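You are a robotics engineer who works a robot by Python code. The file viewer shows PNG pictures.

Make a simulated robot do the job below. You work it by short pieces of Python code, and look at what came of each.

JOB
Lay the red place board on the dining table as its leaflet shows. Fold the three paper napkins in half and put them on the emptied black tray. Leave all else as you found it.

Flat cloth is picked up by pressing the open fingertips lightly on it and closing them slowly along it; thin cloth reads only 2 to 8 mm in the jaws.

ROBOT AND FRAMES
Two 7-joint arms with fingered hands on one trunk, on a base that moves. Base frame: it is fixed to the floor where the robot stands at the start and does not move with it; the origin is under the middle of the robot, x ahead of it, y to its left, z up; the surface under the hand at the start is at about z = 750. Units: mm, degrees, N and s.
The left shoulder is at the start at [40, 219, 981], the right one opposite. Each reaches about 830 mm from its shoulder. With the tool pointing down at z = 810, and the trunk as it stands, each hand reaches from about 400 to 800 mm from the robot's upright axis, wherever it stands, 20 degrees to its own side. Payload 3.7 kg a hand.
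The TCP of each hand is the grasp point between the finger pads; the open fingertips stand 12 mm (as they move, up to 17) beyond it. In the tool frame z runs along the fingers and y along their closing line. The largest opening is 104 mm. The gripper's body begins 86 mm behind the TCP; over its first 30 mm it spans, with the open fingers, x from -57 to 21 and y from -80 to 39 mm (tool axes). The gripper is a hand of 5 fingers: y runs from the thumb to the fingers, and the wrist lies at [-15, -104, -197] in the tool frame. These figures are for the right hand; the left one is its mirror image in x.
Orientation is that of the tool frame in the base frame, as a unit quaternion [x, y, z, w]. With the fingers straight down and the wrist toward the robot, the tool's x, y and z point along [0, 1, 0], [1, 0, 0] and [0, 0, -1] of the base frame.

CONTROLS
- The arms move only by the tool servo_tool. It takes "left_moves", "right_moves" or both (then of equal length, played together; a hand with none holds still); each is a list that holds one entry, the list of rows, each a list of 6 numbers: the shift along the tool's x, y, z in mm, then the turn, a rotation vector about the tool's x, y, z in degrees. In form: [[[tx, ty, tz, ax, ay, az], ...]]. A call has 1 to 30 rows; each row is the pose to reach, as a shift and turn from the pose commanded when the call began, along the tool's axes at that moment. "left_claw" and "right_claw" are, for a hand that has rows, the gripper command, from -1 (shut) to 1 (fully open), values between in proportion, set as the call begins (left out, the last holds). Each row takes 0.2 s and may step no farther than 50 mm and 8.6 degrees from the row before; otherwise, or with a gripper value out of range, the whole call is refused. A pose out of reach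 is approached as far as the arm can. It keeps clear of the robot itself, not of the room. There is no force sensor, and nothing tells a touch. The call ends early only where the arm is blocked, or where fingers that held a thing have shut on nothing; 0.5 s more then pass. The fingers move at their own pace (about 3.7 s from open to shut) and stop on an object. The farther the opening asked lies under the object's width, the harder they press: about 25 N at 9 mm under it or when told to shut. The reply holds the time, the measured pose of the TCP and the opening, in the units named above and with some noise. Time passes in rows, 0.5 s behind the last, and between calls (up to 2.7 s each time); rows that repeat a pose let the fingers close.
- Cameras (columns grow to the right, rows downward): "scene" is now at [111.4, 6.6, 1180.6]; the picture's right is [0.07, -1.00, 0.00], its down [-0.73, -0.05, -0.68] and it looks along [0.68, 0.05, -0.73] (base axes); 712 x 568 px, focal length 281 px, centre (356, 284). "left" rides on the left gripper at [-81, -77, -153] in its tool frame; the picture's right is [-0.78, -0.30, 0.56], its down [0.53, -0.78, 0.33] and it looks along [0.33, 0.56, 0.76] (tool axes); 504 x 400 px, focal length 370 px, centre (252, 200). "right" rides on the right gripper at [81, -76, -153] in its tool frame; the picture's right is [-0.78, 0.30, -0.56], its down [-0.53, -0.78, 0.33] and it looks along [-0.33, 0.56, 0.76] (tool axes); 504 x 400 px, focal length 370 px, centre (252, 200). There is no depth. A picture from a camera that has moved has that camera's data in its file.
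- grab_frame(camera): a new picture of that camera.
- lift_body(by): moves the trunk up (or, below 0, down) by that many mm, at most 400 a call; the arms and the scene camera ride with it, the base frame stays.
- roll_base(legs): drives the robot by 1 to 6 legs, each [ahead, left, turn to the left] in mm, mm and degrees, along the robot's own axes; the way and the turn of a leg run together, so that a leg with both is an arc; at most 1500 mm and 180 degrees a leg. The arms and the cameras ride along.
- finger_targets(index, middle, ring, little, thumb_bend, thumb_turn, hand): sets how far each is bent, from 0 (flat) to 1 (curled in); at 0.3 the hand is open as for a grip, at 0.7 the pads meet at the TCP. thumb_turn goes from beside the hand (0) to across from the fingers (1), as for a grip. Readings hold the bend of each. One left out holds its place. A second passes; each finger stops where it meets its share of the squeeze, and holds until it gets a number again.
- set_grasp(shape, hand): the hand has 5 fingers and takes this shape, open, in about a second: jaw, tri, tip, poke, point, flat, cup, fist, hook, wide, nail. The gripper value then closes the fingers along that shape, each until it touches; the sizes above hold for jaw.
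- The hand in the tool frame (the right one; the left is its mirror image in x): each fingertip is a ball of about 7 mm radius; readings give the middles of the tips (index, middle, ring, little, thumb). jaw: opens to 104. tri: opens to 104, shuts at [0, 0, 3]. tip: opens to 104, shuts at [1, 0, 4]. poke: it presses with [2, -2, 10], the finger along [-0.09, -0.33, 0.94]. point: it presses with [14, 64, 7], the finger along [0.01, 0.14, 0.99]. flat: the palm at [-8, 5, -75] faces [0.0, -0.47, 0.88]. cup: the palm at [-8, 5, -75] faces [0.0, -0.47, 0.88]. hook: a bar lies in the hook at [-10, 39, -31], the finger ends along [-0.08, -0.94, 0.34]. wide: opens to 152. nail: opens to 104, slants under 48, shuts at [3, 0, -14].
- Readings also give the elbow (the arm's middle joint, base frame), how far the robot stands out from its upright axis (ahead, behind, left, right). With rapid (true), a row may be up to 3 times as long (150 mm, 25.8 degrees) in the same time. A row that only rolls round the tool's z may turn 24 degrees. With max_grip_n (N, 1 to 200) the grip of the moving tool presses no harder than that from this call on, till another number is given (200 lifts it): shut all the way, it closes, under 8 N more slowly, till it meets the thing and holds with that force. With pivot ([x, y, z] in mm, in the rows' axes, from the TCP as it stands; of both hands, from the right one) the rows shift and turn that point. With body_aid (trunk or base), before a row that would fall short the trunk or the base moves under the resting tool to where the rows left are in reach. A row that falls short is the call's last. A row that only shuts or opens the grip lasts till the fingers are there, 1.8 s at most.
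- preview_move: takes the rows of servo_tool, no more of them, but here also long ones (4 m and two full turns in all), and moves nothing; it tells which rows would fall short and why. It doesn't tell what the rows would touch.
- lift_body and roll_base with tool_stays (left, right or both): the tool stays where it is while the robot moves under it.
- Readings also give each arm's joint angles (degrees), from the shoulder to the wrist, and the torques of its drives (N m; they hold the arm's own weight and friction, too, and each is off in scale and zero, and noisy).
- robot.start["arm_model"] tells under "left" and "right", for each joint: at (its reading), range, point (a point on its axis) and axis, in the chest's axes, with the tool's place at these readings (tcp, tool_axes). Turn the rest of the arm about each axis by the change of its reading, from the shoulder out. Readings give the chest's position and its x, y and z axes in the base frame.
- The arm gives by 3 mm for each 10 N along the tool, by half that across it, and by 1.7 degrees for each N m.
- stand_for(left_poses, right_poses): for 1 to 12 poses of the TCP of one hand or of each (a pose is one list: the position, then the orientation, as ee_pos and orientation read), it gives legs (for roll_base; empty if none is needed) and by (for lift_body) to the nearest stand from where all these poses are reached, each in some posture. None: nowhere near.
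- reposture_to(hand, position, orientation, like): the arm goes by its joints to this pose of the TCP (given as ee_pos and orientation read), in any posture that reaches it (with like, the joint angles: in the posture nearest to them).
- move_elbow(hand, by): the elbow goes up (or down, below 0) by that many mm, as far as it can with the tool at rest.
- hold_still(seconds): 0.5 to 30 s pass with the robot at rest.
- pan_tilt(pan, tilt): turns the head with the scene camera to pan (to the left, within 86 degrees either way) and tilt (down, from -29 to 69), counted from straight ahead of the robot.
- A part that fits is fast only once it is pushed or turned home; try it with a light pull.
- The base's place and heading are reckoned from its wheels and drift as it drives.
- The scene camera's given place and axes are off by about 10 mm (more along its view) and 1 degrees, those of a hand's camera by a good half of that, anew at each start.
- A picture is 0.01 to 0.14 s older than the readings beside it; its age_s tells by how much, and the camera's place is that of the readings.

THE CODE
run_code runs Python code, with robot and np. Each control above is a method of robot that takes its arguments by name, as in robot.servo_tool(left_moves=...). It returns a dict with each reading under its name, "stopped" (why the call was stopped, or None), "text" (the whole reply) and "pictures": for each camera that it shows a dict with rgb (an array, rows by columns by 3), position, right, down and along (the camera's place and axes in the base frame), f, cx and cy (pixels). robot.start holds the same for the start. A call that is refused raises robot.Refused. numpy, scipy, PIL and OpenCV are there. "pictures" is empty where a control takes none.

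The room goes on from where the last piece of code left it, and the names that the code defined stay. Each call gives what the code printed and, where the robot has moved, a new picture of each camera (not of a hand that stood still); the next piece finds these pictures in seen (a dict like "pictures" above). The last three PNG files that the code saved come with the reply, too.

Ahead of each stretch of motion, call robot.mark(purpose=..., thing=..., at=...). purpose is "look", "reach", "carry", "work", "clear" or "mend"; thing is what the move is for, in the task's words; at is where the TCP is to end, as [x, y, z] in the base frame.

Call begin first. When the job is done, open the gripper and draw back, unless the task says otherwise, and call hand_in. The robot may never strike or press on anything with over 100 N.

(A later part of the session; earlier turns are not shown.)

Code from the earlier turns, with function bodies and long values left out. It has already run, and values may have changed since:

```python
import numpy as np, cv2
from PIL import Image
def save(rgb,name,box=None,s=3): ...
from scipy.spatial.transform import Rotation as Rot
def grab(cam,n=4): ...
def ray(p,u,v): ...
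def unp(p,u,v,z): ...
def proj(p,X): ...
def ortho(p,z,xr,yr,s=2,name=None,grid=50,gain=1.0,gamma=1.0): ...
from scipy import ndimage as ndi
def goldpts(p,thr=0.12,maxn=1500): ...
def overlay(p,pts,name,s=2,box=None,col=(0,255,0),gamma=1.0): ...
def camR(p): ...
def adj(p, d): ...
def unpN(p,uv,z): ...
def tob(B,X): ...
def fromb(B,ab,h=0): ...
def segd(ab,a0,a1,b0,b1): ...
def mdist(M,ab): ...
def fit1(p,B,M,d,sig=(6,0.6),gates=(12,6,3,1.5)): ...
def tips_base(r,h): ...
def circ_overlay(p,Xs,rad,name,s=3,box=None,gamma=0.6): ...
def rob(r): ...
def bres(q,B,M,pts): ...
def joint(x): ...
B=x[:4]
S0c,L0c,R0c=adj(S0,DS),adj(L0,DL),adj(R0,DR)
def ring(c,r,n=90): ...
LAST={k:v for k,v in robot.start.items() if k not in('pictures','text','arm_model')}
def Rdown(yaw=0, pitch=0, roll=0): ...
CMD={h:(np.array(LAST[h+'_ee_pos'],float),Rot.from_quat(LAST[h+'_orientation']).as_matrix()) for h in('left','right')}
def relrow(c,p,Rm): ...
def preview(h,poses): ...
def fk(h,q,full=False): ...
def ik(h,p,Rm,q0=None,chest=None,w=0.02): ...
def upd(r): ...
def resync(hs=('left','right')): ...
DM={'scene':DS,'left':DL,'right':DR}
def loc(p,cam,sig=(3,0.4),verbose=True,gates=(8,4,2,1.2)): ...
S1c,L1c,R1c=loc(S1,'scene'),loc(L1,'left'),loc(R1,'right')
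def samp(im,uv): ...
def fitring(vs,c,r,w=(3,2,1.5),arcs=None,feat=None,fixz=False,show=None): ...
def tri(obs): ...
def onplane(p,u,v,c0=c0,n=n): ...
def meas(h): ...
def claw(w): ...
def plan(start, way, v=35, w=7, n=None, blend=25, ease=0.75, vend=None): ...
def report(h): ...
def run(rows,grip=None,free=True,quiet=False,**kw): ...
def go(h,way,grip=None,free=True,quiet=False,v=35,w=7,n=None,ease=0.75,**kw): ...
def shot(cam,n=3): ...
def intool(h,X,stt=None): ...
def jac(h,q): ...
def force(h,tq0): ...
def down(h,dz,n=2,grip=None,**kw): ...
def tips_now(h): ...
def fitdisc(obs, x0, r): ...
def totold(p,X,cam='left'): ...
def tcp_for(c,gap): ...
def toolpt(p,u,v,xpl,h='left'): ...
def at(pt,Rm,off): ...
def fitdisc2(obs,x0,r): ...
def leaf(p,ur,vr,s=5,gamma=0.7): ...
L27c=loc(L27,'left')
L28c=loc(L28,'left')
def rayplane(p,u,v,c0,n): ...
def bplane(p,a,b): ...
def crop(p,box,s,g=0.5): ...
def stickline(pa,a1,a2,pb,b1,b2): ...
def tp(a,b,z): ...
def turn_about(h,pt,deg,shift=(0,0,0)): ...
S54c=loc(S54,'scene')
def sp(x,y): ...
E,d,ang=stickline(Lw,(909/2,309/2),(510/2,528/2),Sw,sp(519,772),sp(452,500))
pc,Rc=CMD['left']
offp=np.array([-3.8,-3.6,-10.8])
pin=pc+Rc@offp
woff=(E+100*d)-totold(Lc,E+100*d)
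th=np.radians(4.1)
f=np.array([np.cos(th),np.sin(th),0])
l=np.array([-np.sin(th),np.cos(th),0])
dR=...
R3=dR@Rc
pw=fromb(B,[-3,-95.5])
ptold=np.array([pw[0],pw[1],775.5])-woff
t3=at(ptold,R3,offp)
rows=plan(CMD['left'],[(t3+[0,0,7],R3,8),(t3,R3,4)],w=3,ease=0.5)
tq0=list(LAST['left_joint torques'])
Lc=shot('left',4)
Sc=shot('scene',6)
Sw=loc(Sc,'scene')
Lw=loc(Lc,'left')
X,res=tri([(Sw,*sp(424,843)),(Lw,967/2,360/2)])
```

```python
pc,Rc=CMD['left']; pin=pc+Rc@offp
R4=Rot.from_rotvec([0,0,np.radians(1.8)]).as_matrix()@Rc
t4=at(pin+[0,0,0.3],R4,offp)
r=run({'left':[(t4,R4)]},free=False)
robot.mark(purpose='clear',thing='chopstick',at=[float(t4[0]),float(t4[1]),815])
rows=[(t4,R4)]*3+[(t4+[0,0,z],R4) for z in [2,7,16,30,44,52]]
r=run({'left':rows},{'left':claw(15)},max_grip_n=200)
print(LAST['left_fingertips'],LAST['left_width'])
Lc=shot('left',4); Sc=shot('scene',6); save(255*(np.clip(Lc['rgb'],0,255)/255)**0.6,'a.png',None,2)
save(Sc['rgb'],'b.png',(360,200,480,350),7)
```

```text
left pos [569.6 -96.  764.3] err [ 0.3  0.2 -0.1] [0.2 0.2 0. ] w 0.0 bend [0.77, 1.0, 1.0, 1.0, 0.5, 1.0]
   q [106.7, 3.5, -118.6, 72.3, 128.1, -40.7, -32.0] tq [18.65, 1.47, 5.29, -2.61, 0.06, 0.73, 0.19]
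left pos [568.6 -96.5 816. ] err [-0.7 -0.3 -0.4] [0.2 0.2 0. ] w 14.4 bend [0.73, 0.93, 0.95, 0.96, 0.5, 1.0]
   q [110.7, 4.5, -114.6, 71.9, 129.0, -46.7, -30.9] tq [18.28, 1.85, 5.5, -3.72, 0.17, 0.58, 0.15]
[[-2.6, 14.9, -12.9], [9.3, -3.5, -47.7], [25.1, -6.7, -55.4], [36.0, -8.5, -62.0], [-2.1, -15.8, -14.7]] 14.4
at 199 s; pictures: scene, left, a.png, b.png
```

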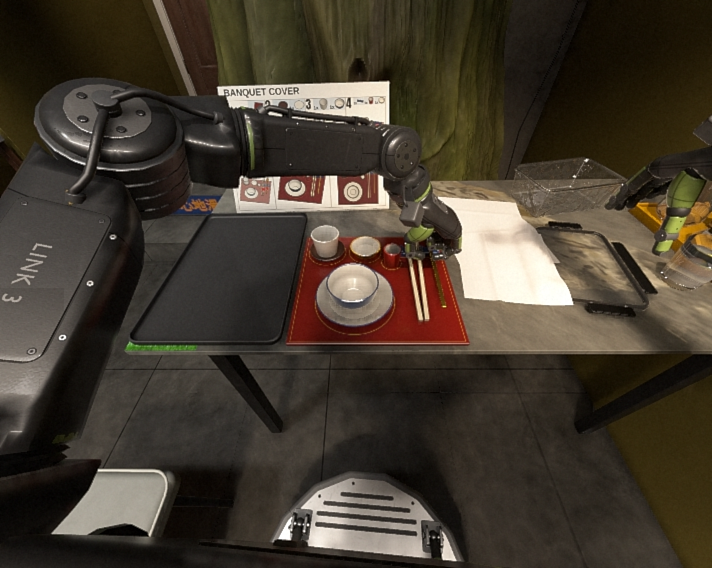

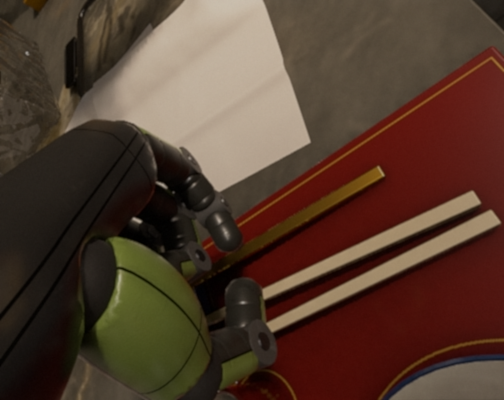

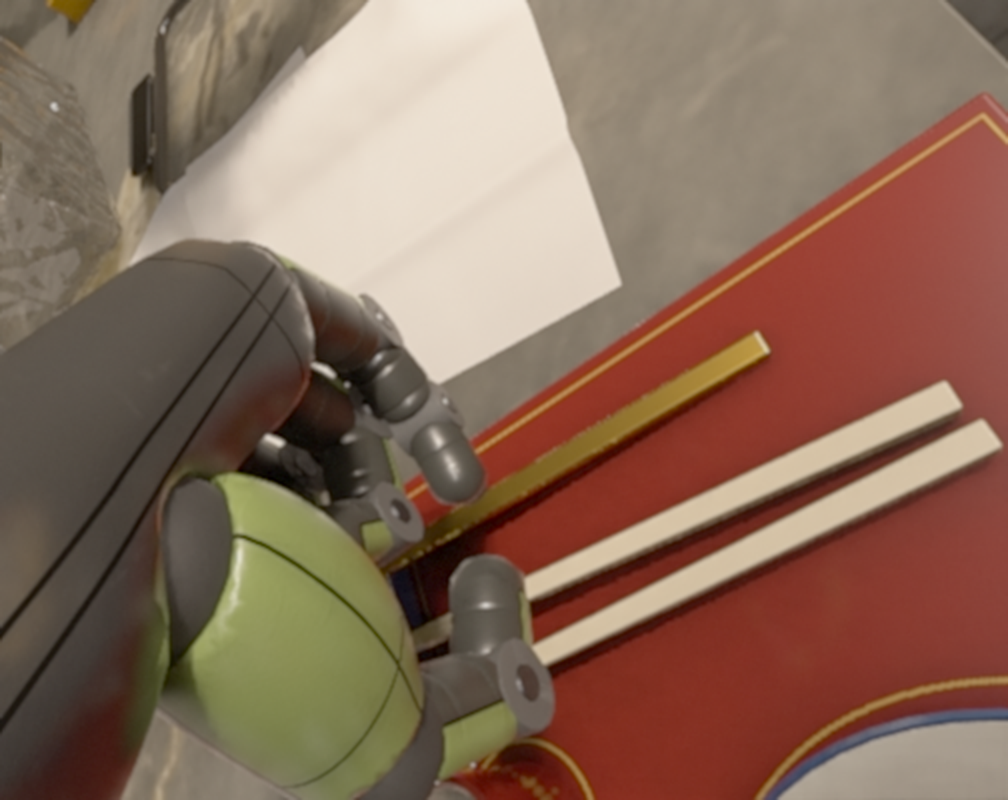

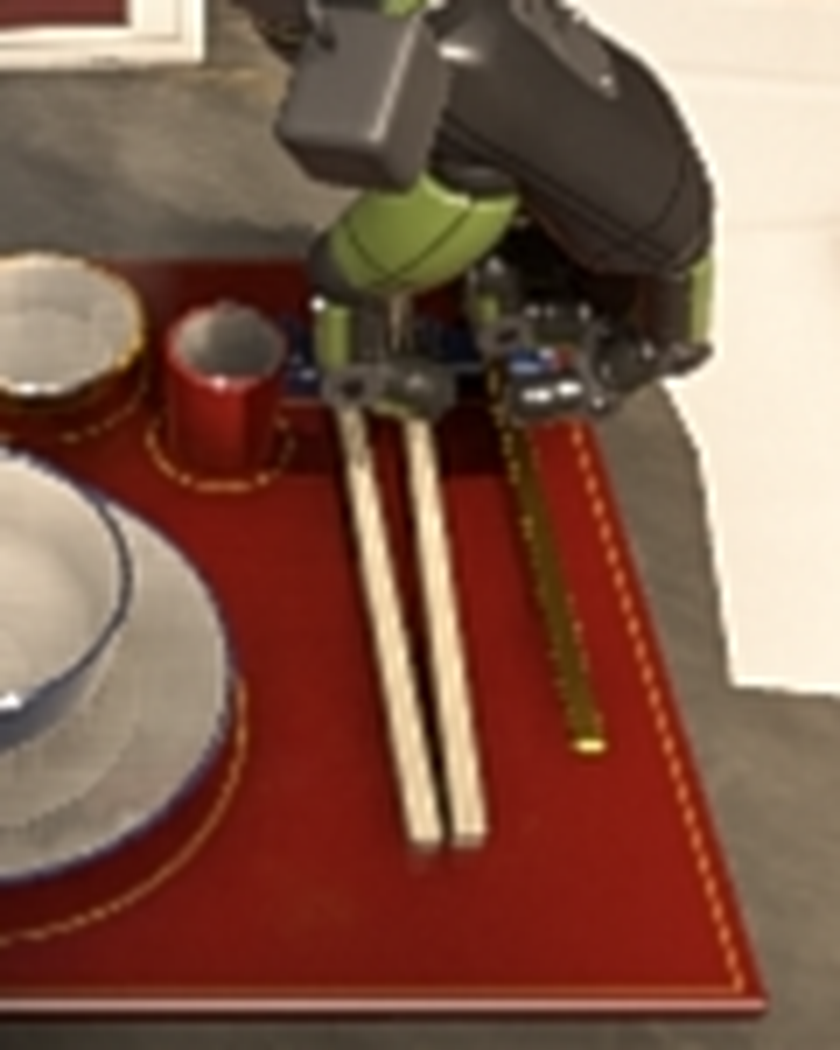

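```python
Sw=loc(Sc,'scene'); Lw=loc(Lc,'left')
for nm,(u,v,z) in {'c2 end':(953/2,395/2,766.6),'c2 mid':(530/2,586/2,774),'c1 end':(992/2,435/2,766.6),'c1 mid':(540/2,652/2,774)}.items(): print(nm,tob(B,unp(Lw,u,v,z)).round(1))
print('c2 tip', tob(B,unp(Sw,*sp(398,320),780)))
Rn=shot('right',6); Sn=shot('scene',10)
Rna=adj(Rn,DM['right'])
save(255*(np.clip(Rn['rgb'],0,255)/255)**0.8,'a.png',None,2)
def nap_enh(im,lo=150,hi=255):
    g=np.asarray(im,np.float32); return np.clip((g-lo)/(hi-lo)*255,0,255).astype(np.uint8)
Snw=loc(Sn,'scene')
o=ortho(Snw,753,(480,1000),(-620,-100),2,'b.png')
Image.fromarray(nap_enh(ortho(Snw,753,(480,1000),(-620,-100),2,None,grid=0).min(axis=2),170,250)).save('c.png')
```

```text
scene 325 0.31 [ 0.6  -0.81  0.27 -0.06 -0.06  0.09]
left 595 0.12 [-3.79  1.72  1.95  0.37 -0.12 -0.12]
c2 end [-101.6  -92.5]
c2 mid [ 20.2 -98.3]
c1 end [-103.2  -80.5]
c1 mid [ 24.5 -80. ]
c2 tip [ 89.06793134 -98.19501941]
scene 327 0.33 [ 0.57 -0.81  0.27 -0.06 -0.06  0.1 ]
at 199 s; pictures: a.png, b.png, c.png
```

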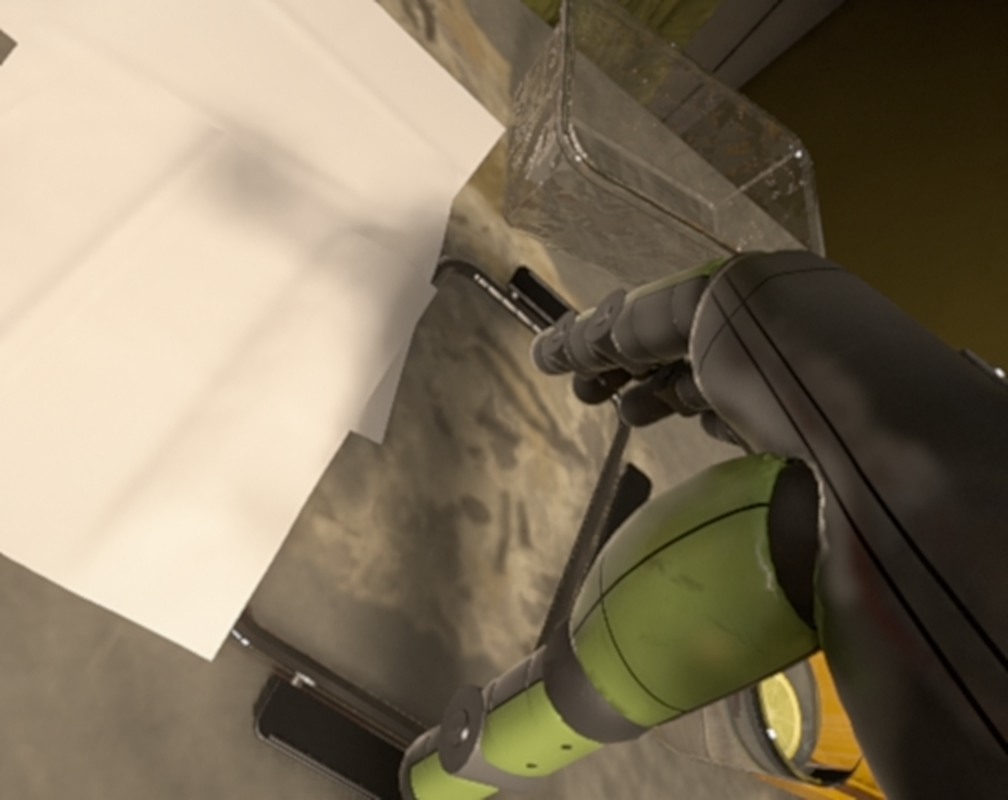

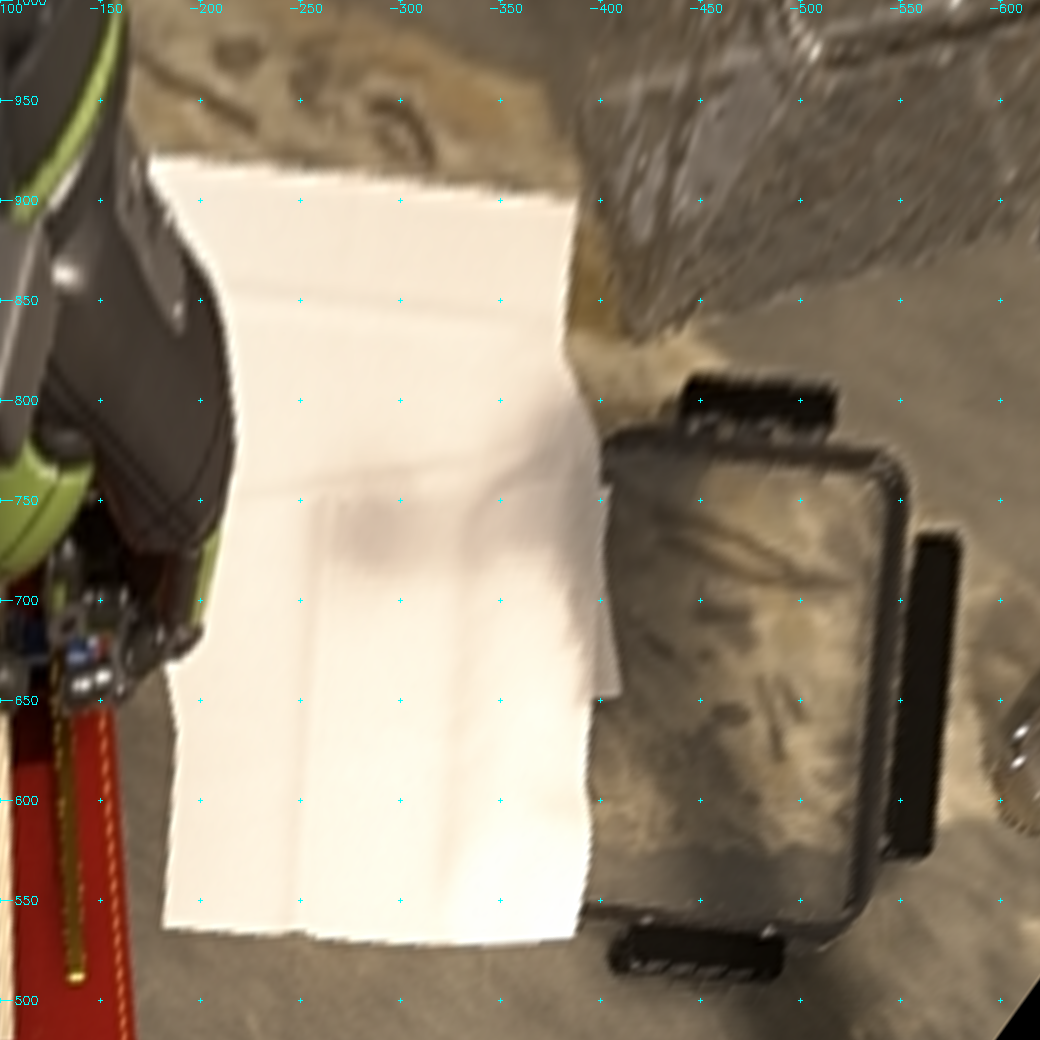

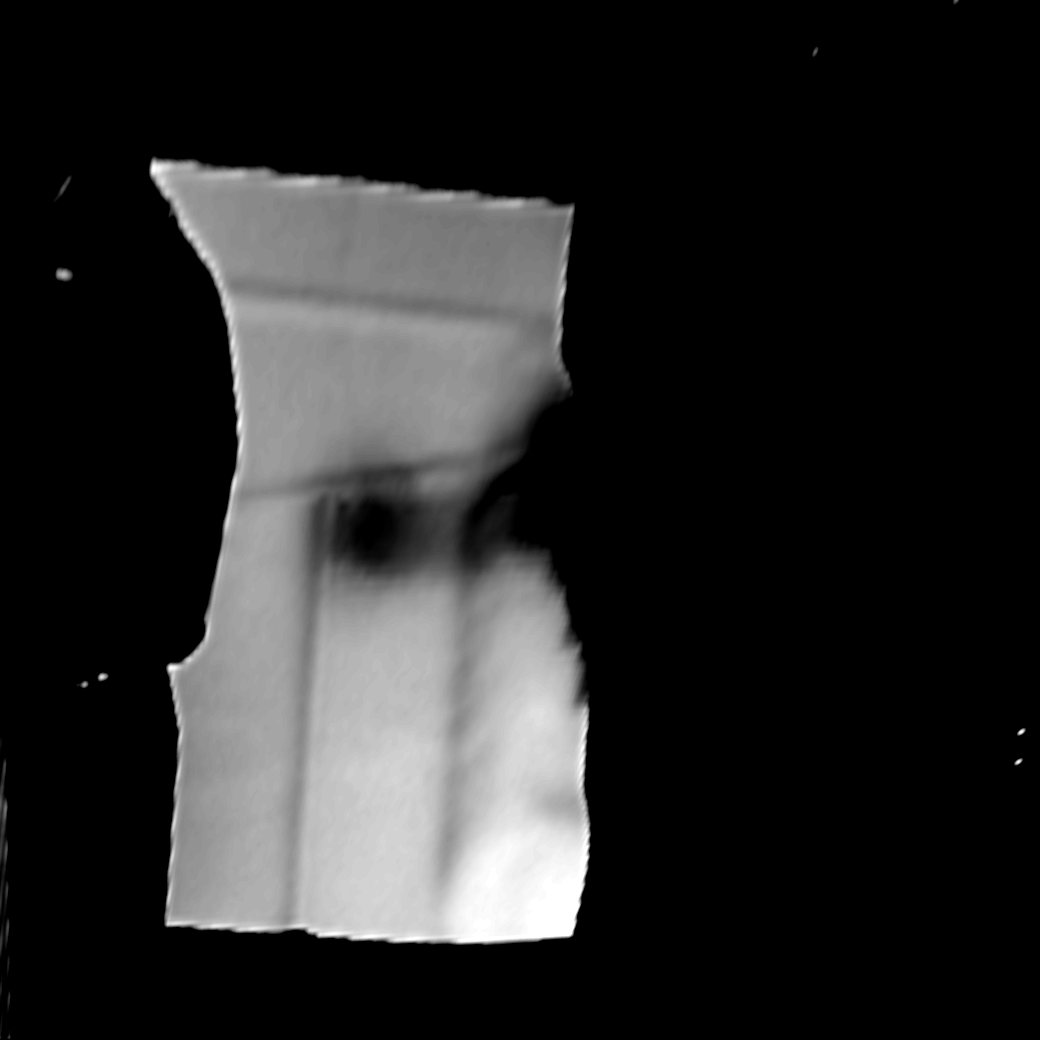

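```python
def hp(im,s1=1.0,s2=14,k=14):
    g=np.asarray(im,np.float32).mean(axis=2); m=(g>110).astype(np.float32)
    m=ndi.binary_erosion(m,iterations=3).astype(np.float32)
    a=ndi.gaussian_filter(g*m,s1)/np.maximum(ndi.gaussian_filter(m,s1),1e-3); b=ndi.gaussian_filter(g*m,s2)/np.maximum(ndi.gaussian_filter(m,s2),1e-3)
    return (np.clip(128+(a-b)*k,0,255)*m).astype(np.uint8)
Rn=shot('right',25); Rna=adj(Rn,DM['right'])
def orthof(p,z,xr,yr,s=2):
    xs=np.arange(xr[1],xr[0],-1/s); ys=np.arange(yr[1],yr[0],-1/s)
    X,Y=np.meshgrid(xs,ys,indexing='ij')
    uv=proj(p,np.stack([X,Y,np.full_like(X,z)],-1)).astype(np.float32)
    return cv2.remap(np.asarray(p['rgb'],np.float32),uv[...,0]-0.5,uv[...,1]-0.5,cv2.INTER_CUBIC)
def gridon(im,xr,yr,s,grid=50):
    if im.ndim==2: im=np.stack([im]*3,-1)
    im=im.astype(np.uint8).copy()
    for x in range(int(np.ceil(xr[0]/grid)*grid),int(xr[1])+1,grid):
        r=int((xr[1]-x)*s); cv2.putText(im,str(x),(2,r+4),0,0.4,(0,255,255),1)
        for y in range(int(np.ceil(yr[0]/grid)*grid),int(yr[1])+1,grid):
            cv2.drawMarker(im,(int((yr[1]-y)*s),r),(255,0,0),cv2.MARKER_CROSS,5,1)
    for y in range(int(np.ceil(yr[0]/grid)*grid),int(yr[1])+1,grid):
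        cv2.putText(im,str(y),(int((yr[1]-y)*s)-12,12),0,0.4,(0,255,255),1)
    return im
xr=(500,960); yr=(-450,-120)
ims=[]
for p in [Rna,adj(S54c,DM['scene']) if 'd' not in S54c else adj(S54c,S54c['d'])]:
    ims.append(gridon(hp(orthof(p,755,xr,yr,2),1.2,14,22),xr,yr,2))
Image.fromarray(np.hstack(ims)).save('a.png')
Image.fromarray(cv2.resize(hp(Rn['rgb'],0.6,8,25),None,fx=2.4,fy=2.4,interpolation=cv2.INTER_CUBIC)).save('b.png')
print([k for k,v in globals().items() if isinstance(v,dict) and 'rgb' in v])
```

```text
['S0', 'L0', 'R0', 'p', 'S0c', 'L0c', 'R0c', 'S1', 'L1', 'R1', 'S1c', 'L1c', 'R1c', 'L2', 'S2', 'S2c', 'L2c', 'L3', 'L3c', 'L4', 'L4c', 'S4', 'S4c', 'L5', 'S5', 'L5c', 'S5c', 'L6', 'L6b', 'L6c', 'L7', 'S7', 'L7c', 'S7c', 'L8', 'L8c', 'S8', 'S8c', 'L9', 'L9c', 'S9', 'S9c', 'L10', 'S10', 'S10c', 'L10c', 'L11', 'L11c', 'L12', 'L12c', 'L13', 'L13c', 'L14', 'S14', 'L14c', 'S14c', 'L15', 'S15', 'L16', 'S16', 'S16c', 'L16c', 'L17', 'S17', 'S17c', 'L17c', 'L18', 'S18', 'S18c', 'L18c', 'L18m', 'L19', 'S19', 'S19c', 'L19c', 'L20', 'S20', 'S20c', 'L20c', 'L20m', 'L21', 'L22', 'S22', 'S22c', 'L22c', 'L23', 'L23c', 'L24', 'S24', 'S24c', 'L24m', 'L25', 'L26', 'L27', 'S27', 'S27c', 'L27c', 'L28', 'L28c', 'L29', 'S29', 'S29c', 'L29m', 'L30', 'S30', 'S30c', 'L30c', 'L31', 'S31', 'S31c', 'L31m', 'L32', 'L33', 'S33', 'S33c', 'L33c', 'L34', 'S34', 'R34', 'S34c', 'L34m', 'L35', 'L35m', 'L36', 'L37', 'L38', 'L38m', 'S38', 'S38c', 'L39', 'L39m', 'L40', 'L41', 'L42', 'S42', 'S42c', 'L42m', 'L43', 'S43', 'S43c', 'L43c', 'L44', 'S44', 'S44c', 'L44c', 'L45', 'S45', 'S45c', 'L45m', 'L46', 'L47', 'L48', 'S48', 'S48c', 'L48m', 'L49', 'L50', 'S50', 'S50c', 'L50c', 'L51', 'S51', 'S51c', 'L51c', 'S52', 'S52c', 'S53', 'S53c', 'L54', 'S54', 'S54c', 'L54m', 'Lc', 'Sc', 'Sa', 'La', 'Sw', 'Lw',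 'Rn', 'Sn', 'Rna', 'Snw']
at 199 s; pictures: a.png, b.png
```

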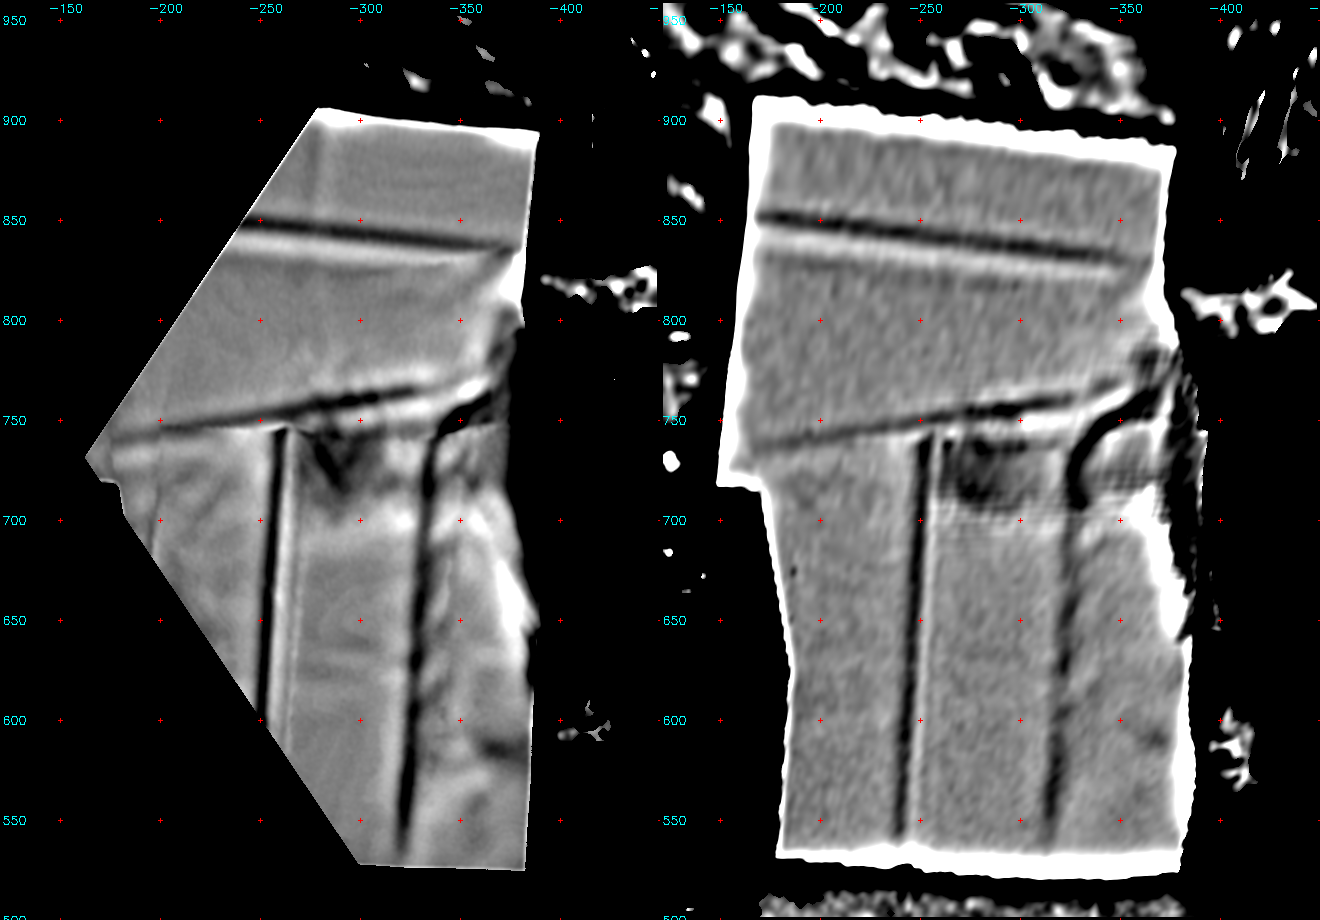

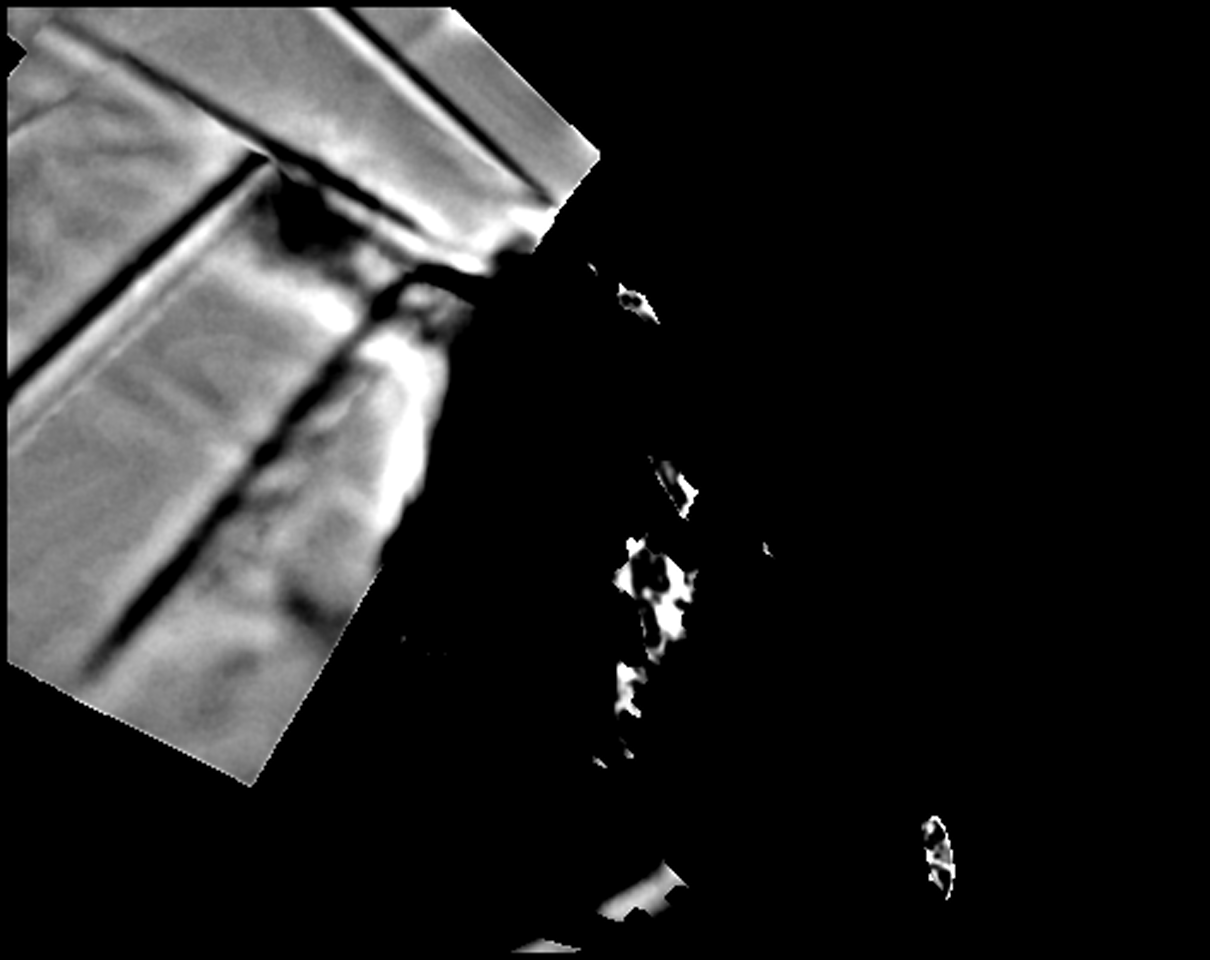

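```python
def show(ps,name,s=1.3,g=0.9):
    Image.fromarray(np.hstack([cv2.resize((255*(np.clip(p['rgb'],0,255)/255)**g).astype(np.uint8),None,fx=s,fy=s,interpolation=cv2.INTER_CUBIC) for p in ps])).save(name)
show([R0c,R1c],'a.png',1.6); show([L27c,L28c],'b.png',1.6)
save(Sn['rgb'],'c.png',(425,185,665,325),6)
for p in [R0c,R1c,L27c,L28c,Rna,Lw]: print(np.round(p['position']),np.round(p['along'],2))
```

```text
[ 371.  -67. 1021.] [ 0.55 -0.33 -0.76]
[ 427.  -67. 1020.] [ 0.55 -0.33 -0.76]
[577. -35. 942.] [ 0.37 -0.53 -0.76]
[572. -31. 921.] [ 0.37 -0.54 -0.76]
[ 477. -319. 1074.] [ 0.55 -0.34 -0.76]
[475. -53. 964.] [ 0.44 -0.42 -0.79]
at 199 s; pictures: a.png, b.png, c.png
```

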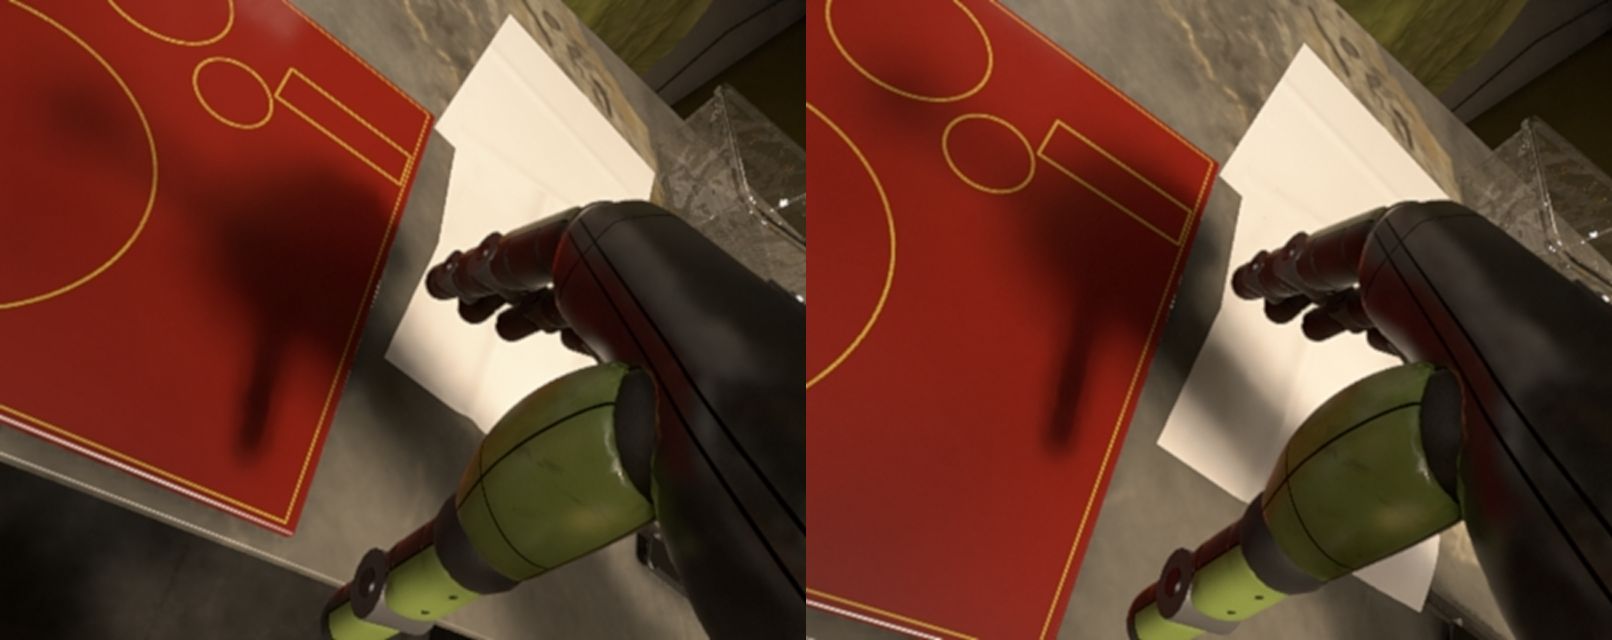

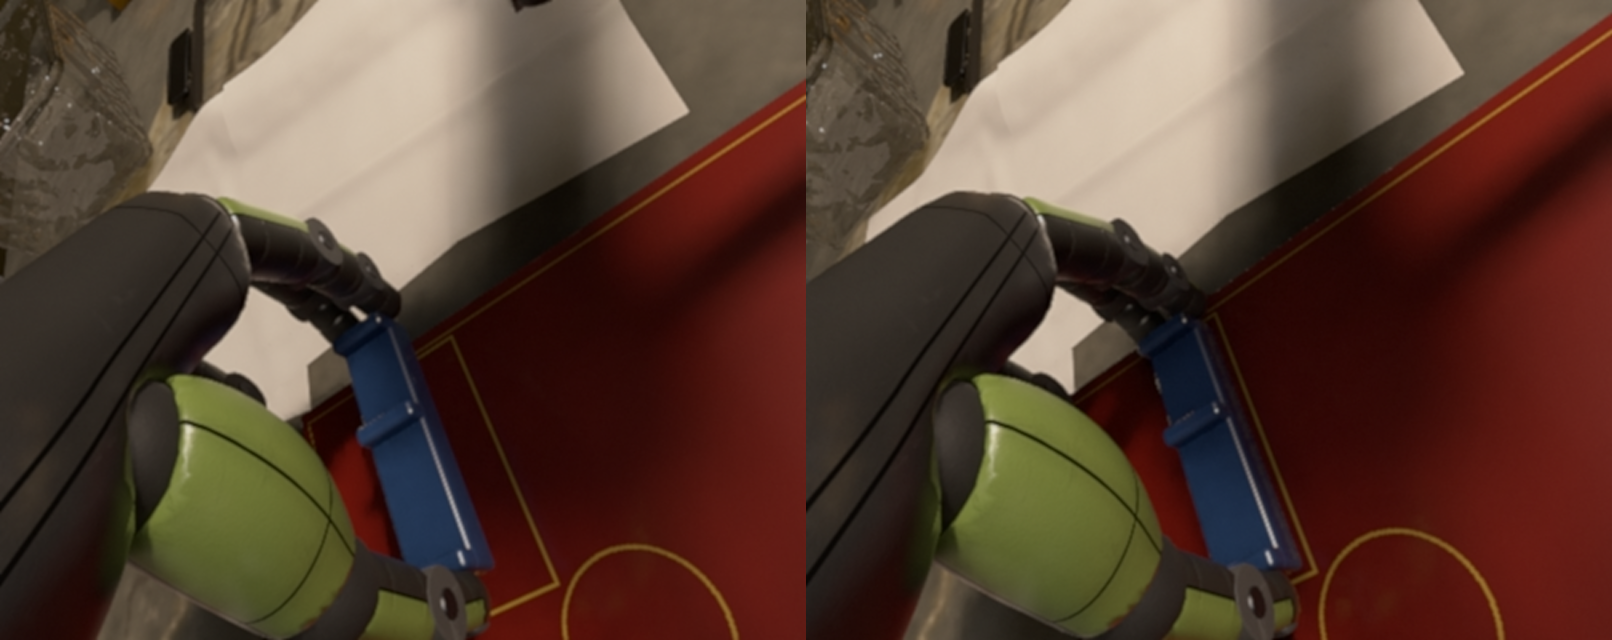

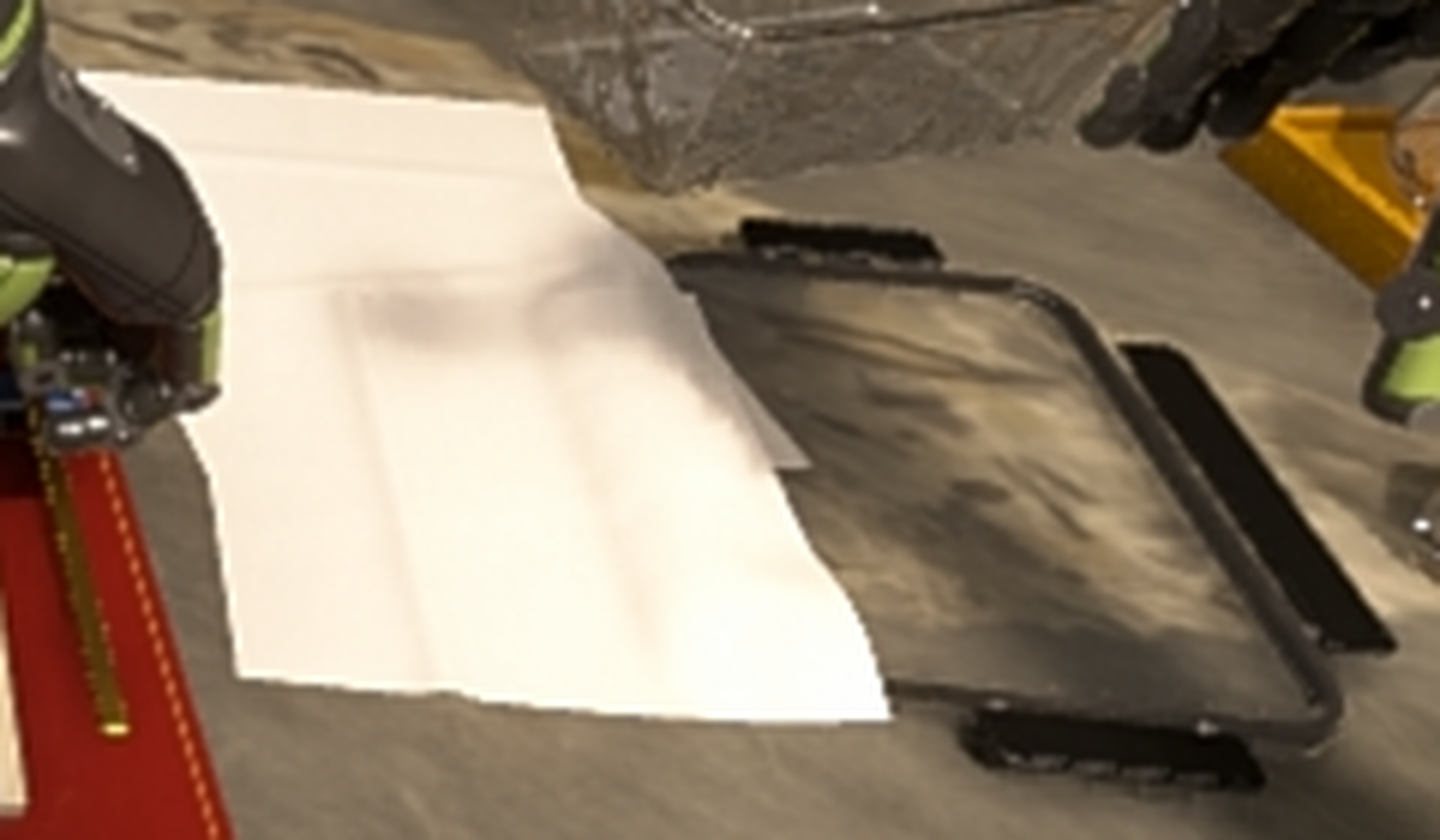

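```python
def s6(x,y): return (425+x/6,185+y/6)
S=Snw; R=Rna
pts={
'N1 nl':[(S,*s6(236,677)),(Lw,621/2,285/2),(R1c,(1158-806)/1.6,443/1.6)],
'N1 nr':[(S,*s6(893,719)),(R,212/2,660/2),(R1c,(1423-806)/1.6,612/1.6)],
'N2 nr':[(S,*s6(812,466)),(R,381/2,443/2),(Lw,302/2,47/2)],
'N1 fr':[(S,*s6(696,294)),(R,438/2,287/2)],
'N3 fr':[(S,*s6(547,107)),(R,506/2,128/2)],
'N3 nl':[(R0c,434/1.6,128/1.6),(R1c,(1220-806)/1.6,176/1.6),(L28c,(1075-806)/1.6,395/1.6)],
'N3 fl':[(R0c,510/1.6,14/1.6),(R1c,(1304-806)/1.6,42/1.6)],
}
for k,o in pts.items():
    X,res=tri(o); print(k,X.round(1),res,[unp(p,u,v,753.5)[:2].round(1) for p,u,v in o])
Image.fromarray(np.hstack([crop(Rn,(170,100,260,240),6,0.9),crop(Lc,(60,0,200,140),6,0.9)])).save('a.png')
```

```text
N1 nl [ 537.6 -181.8  752.2] [array([ 0.4, -0.2]), array([0.2, 0.4]), array([-0.6, -0.1])] [array([ 536. , -180.4]), array([ 537.3, -181.3]), array([ 537.3, -181.8])]
N1 nr [ 524.9 -381.2  760.9] [array([0.7, 0.1]), array([ 0.1, -2.3]), array([-0.4,  1.1])] [array([ 531.5, -386.7]), array([ 524.5, -383.5]), array([ 528.9, -390.7])]
N2 nr [ 643.7 -404.5  759.2] [array([0.4, 0.7]), array([-0.2, -1.6]), array([-0.6, -0.2])] [array([ 652.6, -409.9]), array([ 645.4, -407. ]), array([ 647.7, -413.2])]
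N1 fr [ 739.  -394.2  765.6] [array([0.1, 0.2]), array([ 0. , -0.4])] [array([ 756.3, -405.5]), array([ 748.8, -397.3])]
N3 fr [ 901.2 -390.3  751.7] [array([0.1, 0.2]), array([ 0.1, -0.4])] [array([ 899.1, -388.9]), array([ 897.9, -390. ])]
N3 nl [ 726.3 -153.8  749.7] [array([0.3, 0.2]), array([-0.4, -0.3]), array([-0. , -0.1])] [array([ 721.4, -152.2]), array([ 722.2, -153.1]), array([ 722.9, -151.1])]
N3 fl [ 934.5 -175.8  746.2] [array([-0.3, -0.1]), array([0.3, 0.1])] [array([ 919.8, -173.3]), array([ 920.7, -172.4])]
at 199 s; pictures: a.png
```

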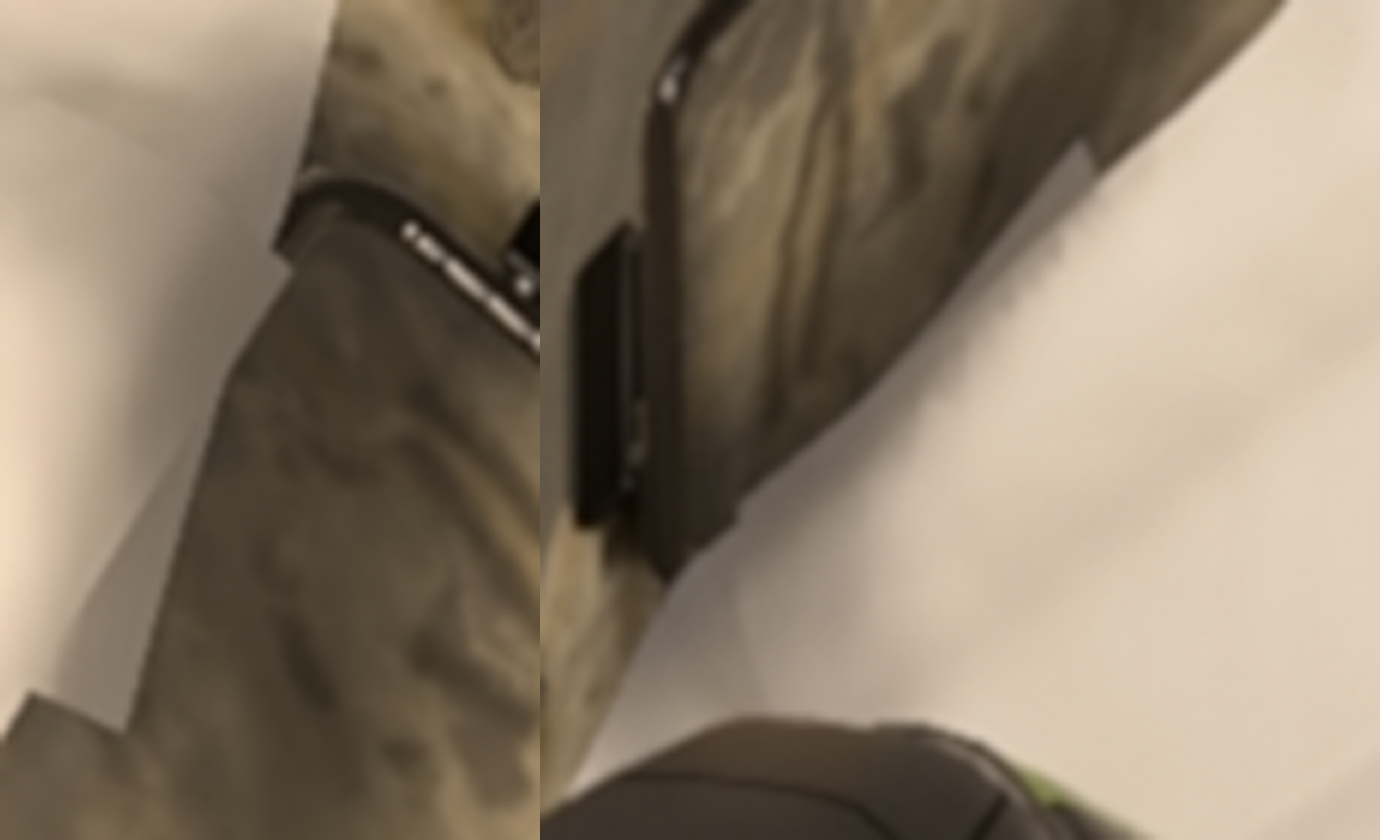

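```python
def chest(bx,by,hd,z=980.7):
    return (np.array([bx,by,z]),Rot.from_euler('z',hd,degrees=True).as_matrix())
def Rh(h,yaw=0,pitch=0,lean=20):
    # hands lean outward about the closing line
    return Rdown(yaw,pitch,lean if h=='right' else -lean)
print(Rh('right')[:,2],Rh('left')[:,2])
def hands(c,yaw=0,pitch=0,sp=140,lean=20):
    l=np.array([-np.sin(np.radians(yaw)),np.cos(np.radians(yaw)),0]); c=np.array(c,float)
    return {'left':(c+l*sp/2,Rh('left',yaw,pitch,lean)),'right':(c-l*sp/2,Rh('right',yaw,pitch,lean))}
keys=[('pinch',(540,-283,763),-3,0),('lift',(540,-283,930),-3,15),('mid',(580,0,930),0,20),('far hi',(740,315,860),4,20),('far lo',(655,310,768),4,25),('near hi',(520,300,860),4,20),('near lo',(425,295,768),4,25)]
for ch in [chest(57,0,0),chest(130,0,0),chest(130,40,0)]:
    print(ch[0])
    q={'left':None,'right':None}
    for nm,c,yaw,pt in keys:
        H=hands(c,yaw,pt); out=[]
        for h in ['left','right']:
            qq,e=ik(h,*H[h],q0=q[h],chest=ch); q[h]=qq; out.append(f"{h[0]} {qq.astype(int).tolist()} {e}")
        print(' ',nm,*out)
```

```text
[ 0.          0.34202014 -0.93969262] [ 0.         -0.34202014 -0.93969262]
[ 57.    0.  980.7]
  pinch l [97, -8, -105, 81, 58, -59, 107] 0.0 r [67, 83, -72, 107, 83, -45, 35] 0.0
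  lift l [114, -6, -96, 87, 59, -68, 107] 0.0 r [79, 87, -60, 114, 87, -53, 36] 0.0
  mid l [115, 44, -103, 120, 51, -58, 96] 0.0 r [84, 42, -67, 120, 46, -76, 79] 0.0
  far hi l [87, 59, -83, 67, 96, -34, 12] 0.0 r [91, -21, -90, 32, 49, -41, 72] 20.6
  far lo l [68, 74, -81, 92, 68, -15, 37] 0.0 r [80, -14, -96, 59, 20, -53, 100] 0.0
  near hi l [74, 98, -73, 121, 78, -31, 39] 0.0 r [90, -8, -88, 92, 31, -81, 104] 0.0
  near lo l [96, 117, -116, 134, 50, -13, 45] 0.0 r [81, -13, -102, 106, 15, -95, 120] 0.0
[130.    0.  980.7]
  pinch l [92, -7, -99, 95, 50, -73, 115] 0.0 r [73, 96, -82, 121, 82, -40, 38] 0.0
  lift l [109, -7, -87, 100, 53, -83, 112] 0.0 r [86, 101, -66, 126, 92, -51, 36] 0.0
  mid l [107, 48, -89, 135, 50, -72, 99] 0.0 r [91, 46, -71, 135, 48, -82, 91] 0.0
  far hi l [89, 72, -86, 88, 87, -33, 24] 0.0 r [88, -16, -84, 53, 35, -56, 82] 0.0
  far lo l [71, 87, -88, 107, 46, -12, 60] 0.1 r [76, -10, -93, 78, 13, -68, 103] 0.0
  near hi l [75, 113, -77, 132, 84, -26, 33] 0.0 r [83, -12, -83, 103, 25, -96, 105] 0.0
  near lo l [75, 129, -109, 140, 72, 1, 20] 0.0 r [74, -19, -102, 112, 10, -109, 120] 0.0
[130.   40.  980.7]
  pinch l [97, -15, -103, 86, 55, -67, 117] 0.0 r [74, 98, -84, 115, 92, -40, 25] 0.0
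  lift l [115, -14, -92, 91, 58, -77, 114] 0.0 r [86, 104, -67, 120, 99, -51, 25] 0.0
  mid l [115, 39, -97, 132, 50, -71, 108] 0.0 r [88, 55, -68, 136, 51, -77, 85] 0.0
  far hi l [101, 70, -102, 94, 78, -29, 40] 0.0 r [86, -8, -82, 65, 33, -59, 83] 0.0
  far lo l [79, 84, -97, 113, 26, -18, 81] 0.0 r [74, -2, -90, 87, 11, -70, 101] 0.0
  near hi l [78, 109, -78, 138, 68, -31, 51] 0.0 r [81, -6, -81, 112, 24, -99, 103] 0.0
  near lo l [53, 122, -99, 142, 101, 18, -7] 20.0 r [71, -13, -102, 120, 7, -112, 118] 0.0
at 199 s; pictures: none, as the robot has not moved
```

```python
def prev2(seq,shift=(0,0,0)):
    a={h+'_moves':[[relrow(CMD[h],H[h][0]-np.array(shift),H[h][1]) for H in seq]] for h in ['left','right']}
    return robot.preview_move(**a)['text']
def path(sp=140,lean=20,xf=740):
    H0={'left':(np.array([560,-110,870.]),Rh('left',-60)),'right':(np.array([560,-380,850.]),Rh('right',0))}
    return [H0]+[hands(c,y,p,sp,lean) for c,y,p in [((540,-283,850),-3,0),((540,-283,763),-3,0),((540,-283,930),-3,15),((580,0,930),0,20),((700,300,930),4,20),((xf,315,860),4,20),((xf-85,310,768),4,25),((520,300,860),4,20),((425,295,768),4,25)]]
for sh in [(0,0,0),(40,0,0),(75,0,0),(60,30,0)]:
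    print(sh); print(prev2(path(),sh)[:900]); print()
```

```text
(0, 0, 0)
right hand would fall short: row 7 (row 7: joint 2 at its end (1 is at the shoulder); short by 35.0 mm and 0.0 degrees; another posture of the arm reaches the last pose; with body_aid the robot looks for a place from which the rows are in reach)
left fingertips at the last pose, as now bent (base frame): [[428.0, 367.0, 786.0], [398.0, 388.0, 803.0], [393.0, 406.0, 804.0], [390.0, 418.0, 806.0], [399.0, 367.0, 774.0]]
right fingertips at the last pose, as now bent (base frame): [[481.0, 235.0, 793.0], [486.0, 220.0, 788.0], [488.0, 203.0, 786.0], [482.0, 182.0, 797.0], [376.0, 222.0, 742.0]]

(40, 0, 0)
every row is in reach
left fingertips at the last pose, as now bent (base frame): [[388.0, 367.0, 786.0], [358.0, 388.0, 803.0], [353.0, 406.0, 804.0], [350.0, 418.0, 806.0], [359.0, 367.0, 774.0]]
right fingertips at the last pose, as now bent (base frame): [[441.0, 235.0, 793.0], [446.0, 220.0, 787.0], [448.0, 203.0, 786.0], [442.0, 182.0, 796.0], [336.0, 222.0, 742.0]]

(75, 0, 0)
right hand would fall short: row 10 (row 10: the arm would meet the robot's body; short by 10.0 mm and 0.0 degrees; the last pose is in reach with the trunk moved by 100.0 mm; with body_aid the robot looks for a place from which the rows are in reach)
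left fingertips at the last pose, as now bent (base frame): [[353.0, 367.0, 786.0], [322.0, 388.0, 803.0], [318.0, 406.0, 804.0], [315.0, 418.0, 806.0], [324.0, 367.0, 774.0]]
right fingertips at the last pose, as now bent (base frame): [[406.0, 235.0, 793.0], [411.0, 220.0, 787.0], [413.0, 203.0, 785.0], [407.0, 182.0, 796.0], [301.0, 222.0, 742.0]]

(60, 30, 0)
every row is in reach
left fingertips at the last pose, as now bent (base frame): [[368.0, 337.0, 786.0], [338.0, 358.0, 803.0], [333.0, 376.0, 804.0], [330.0, 388.0, 806.0], [339.0, 337.0, 774.0]]
right fingertips at the last pose, as now bent (base frame): [[421.0, 205.0, 793.0], [426.0, 190.0, 787.0], [428.0, 173.0, 785.0], [422.0, 152.0, 796.0], [316.0, 192.0, 742.0]]
at 199 s; pictures: scene
```

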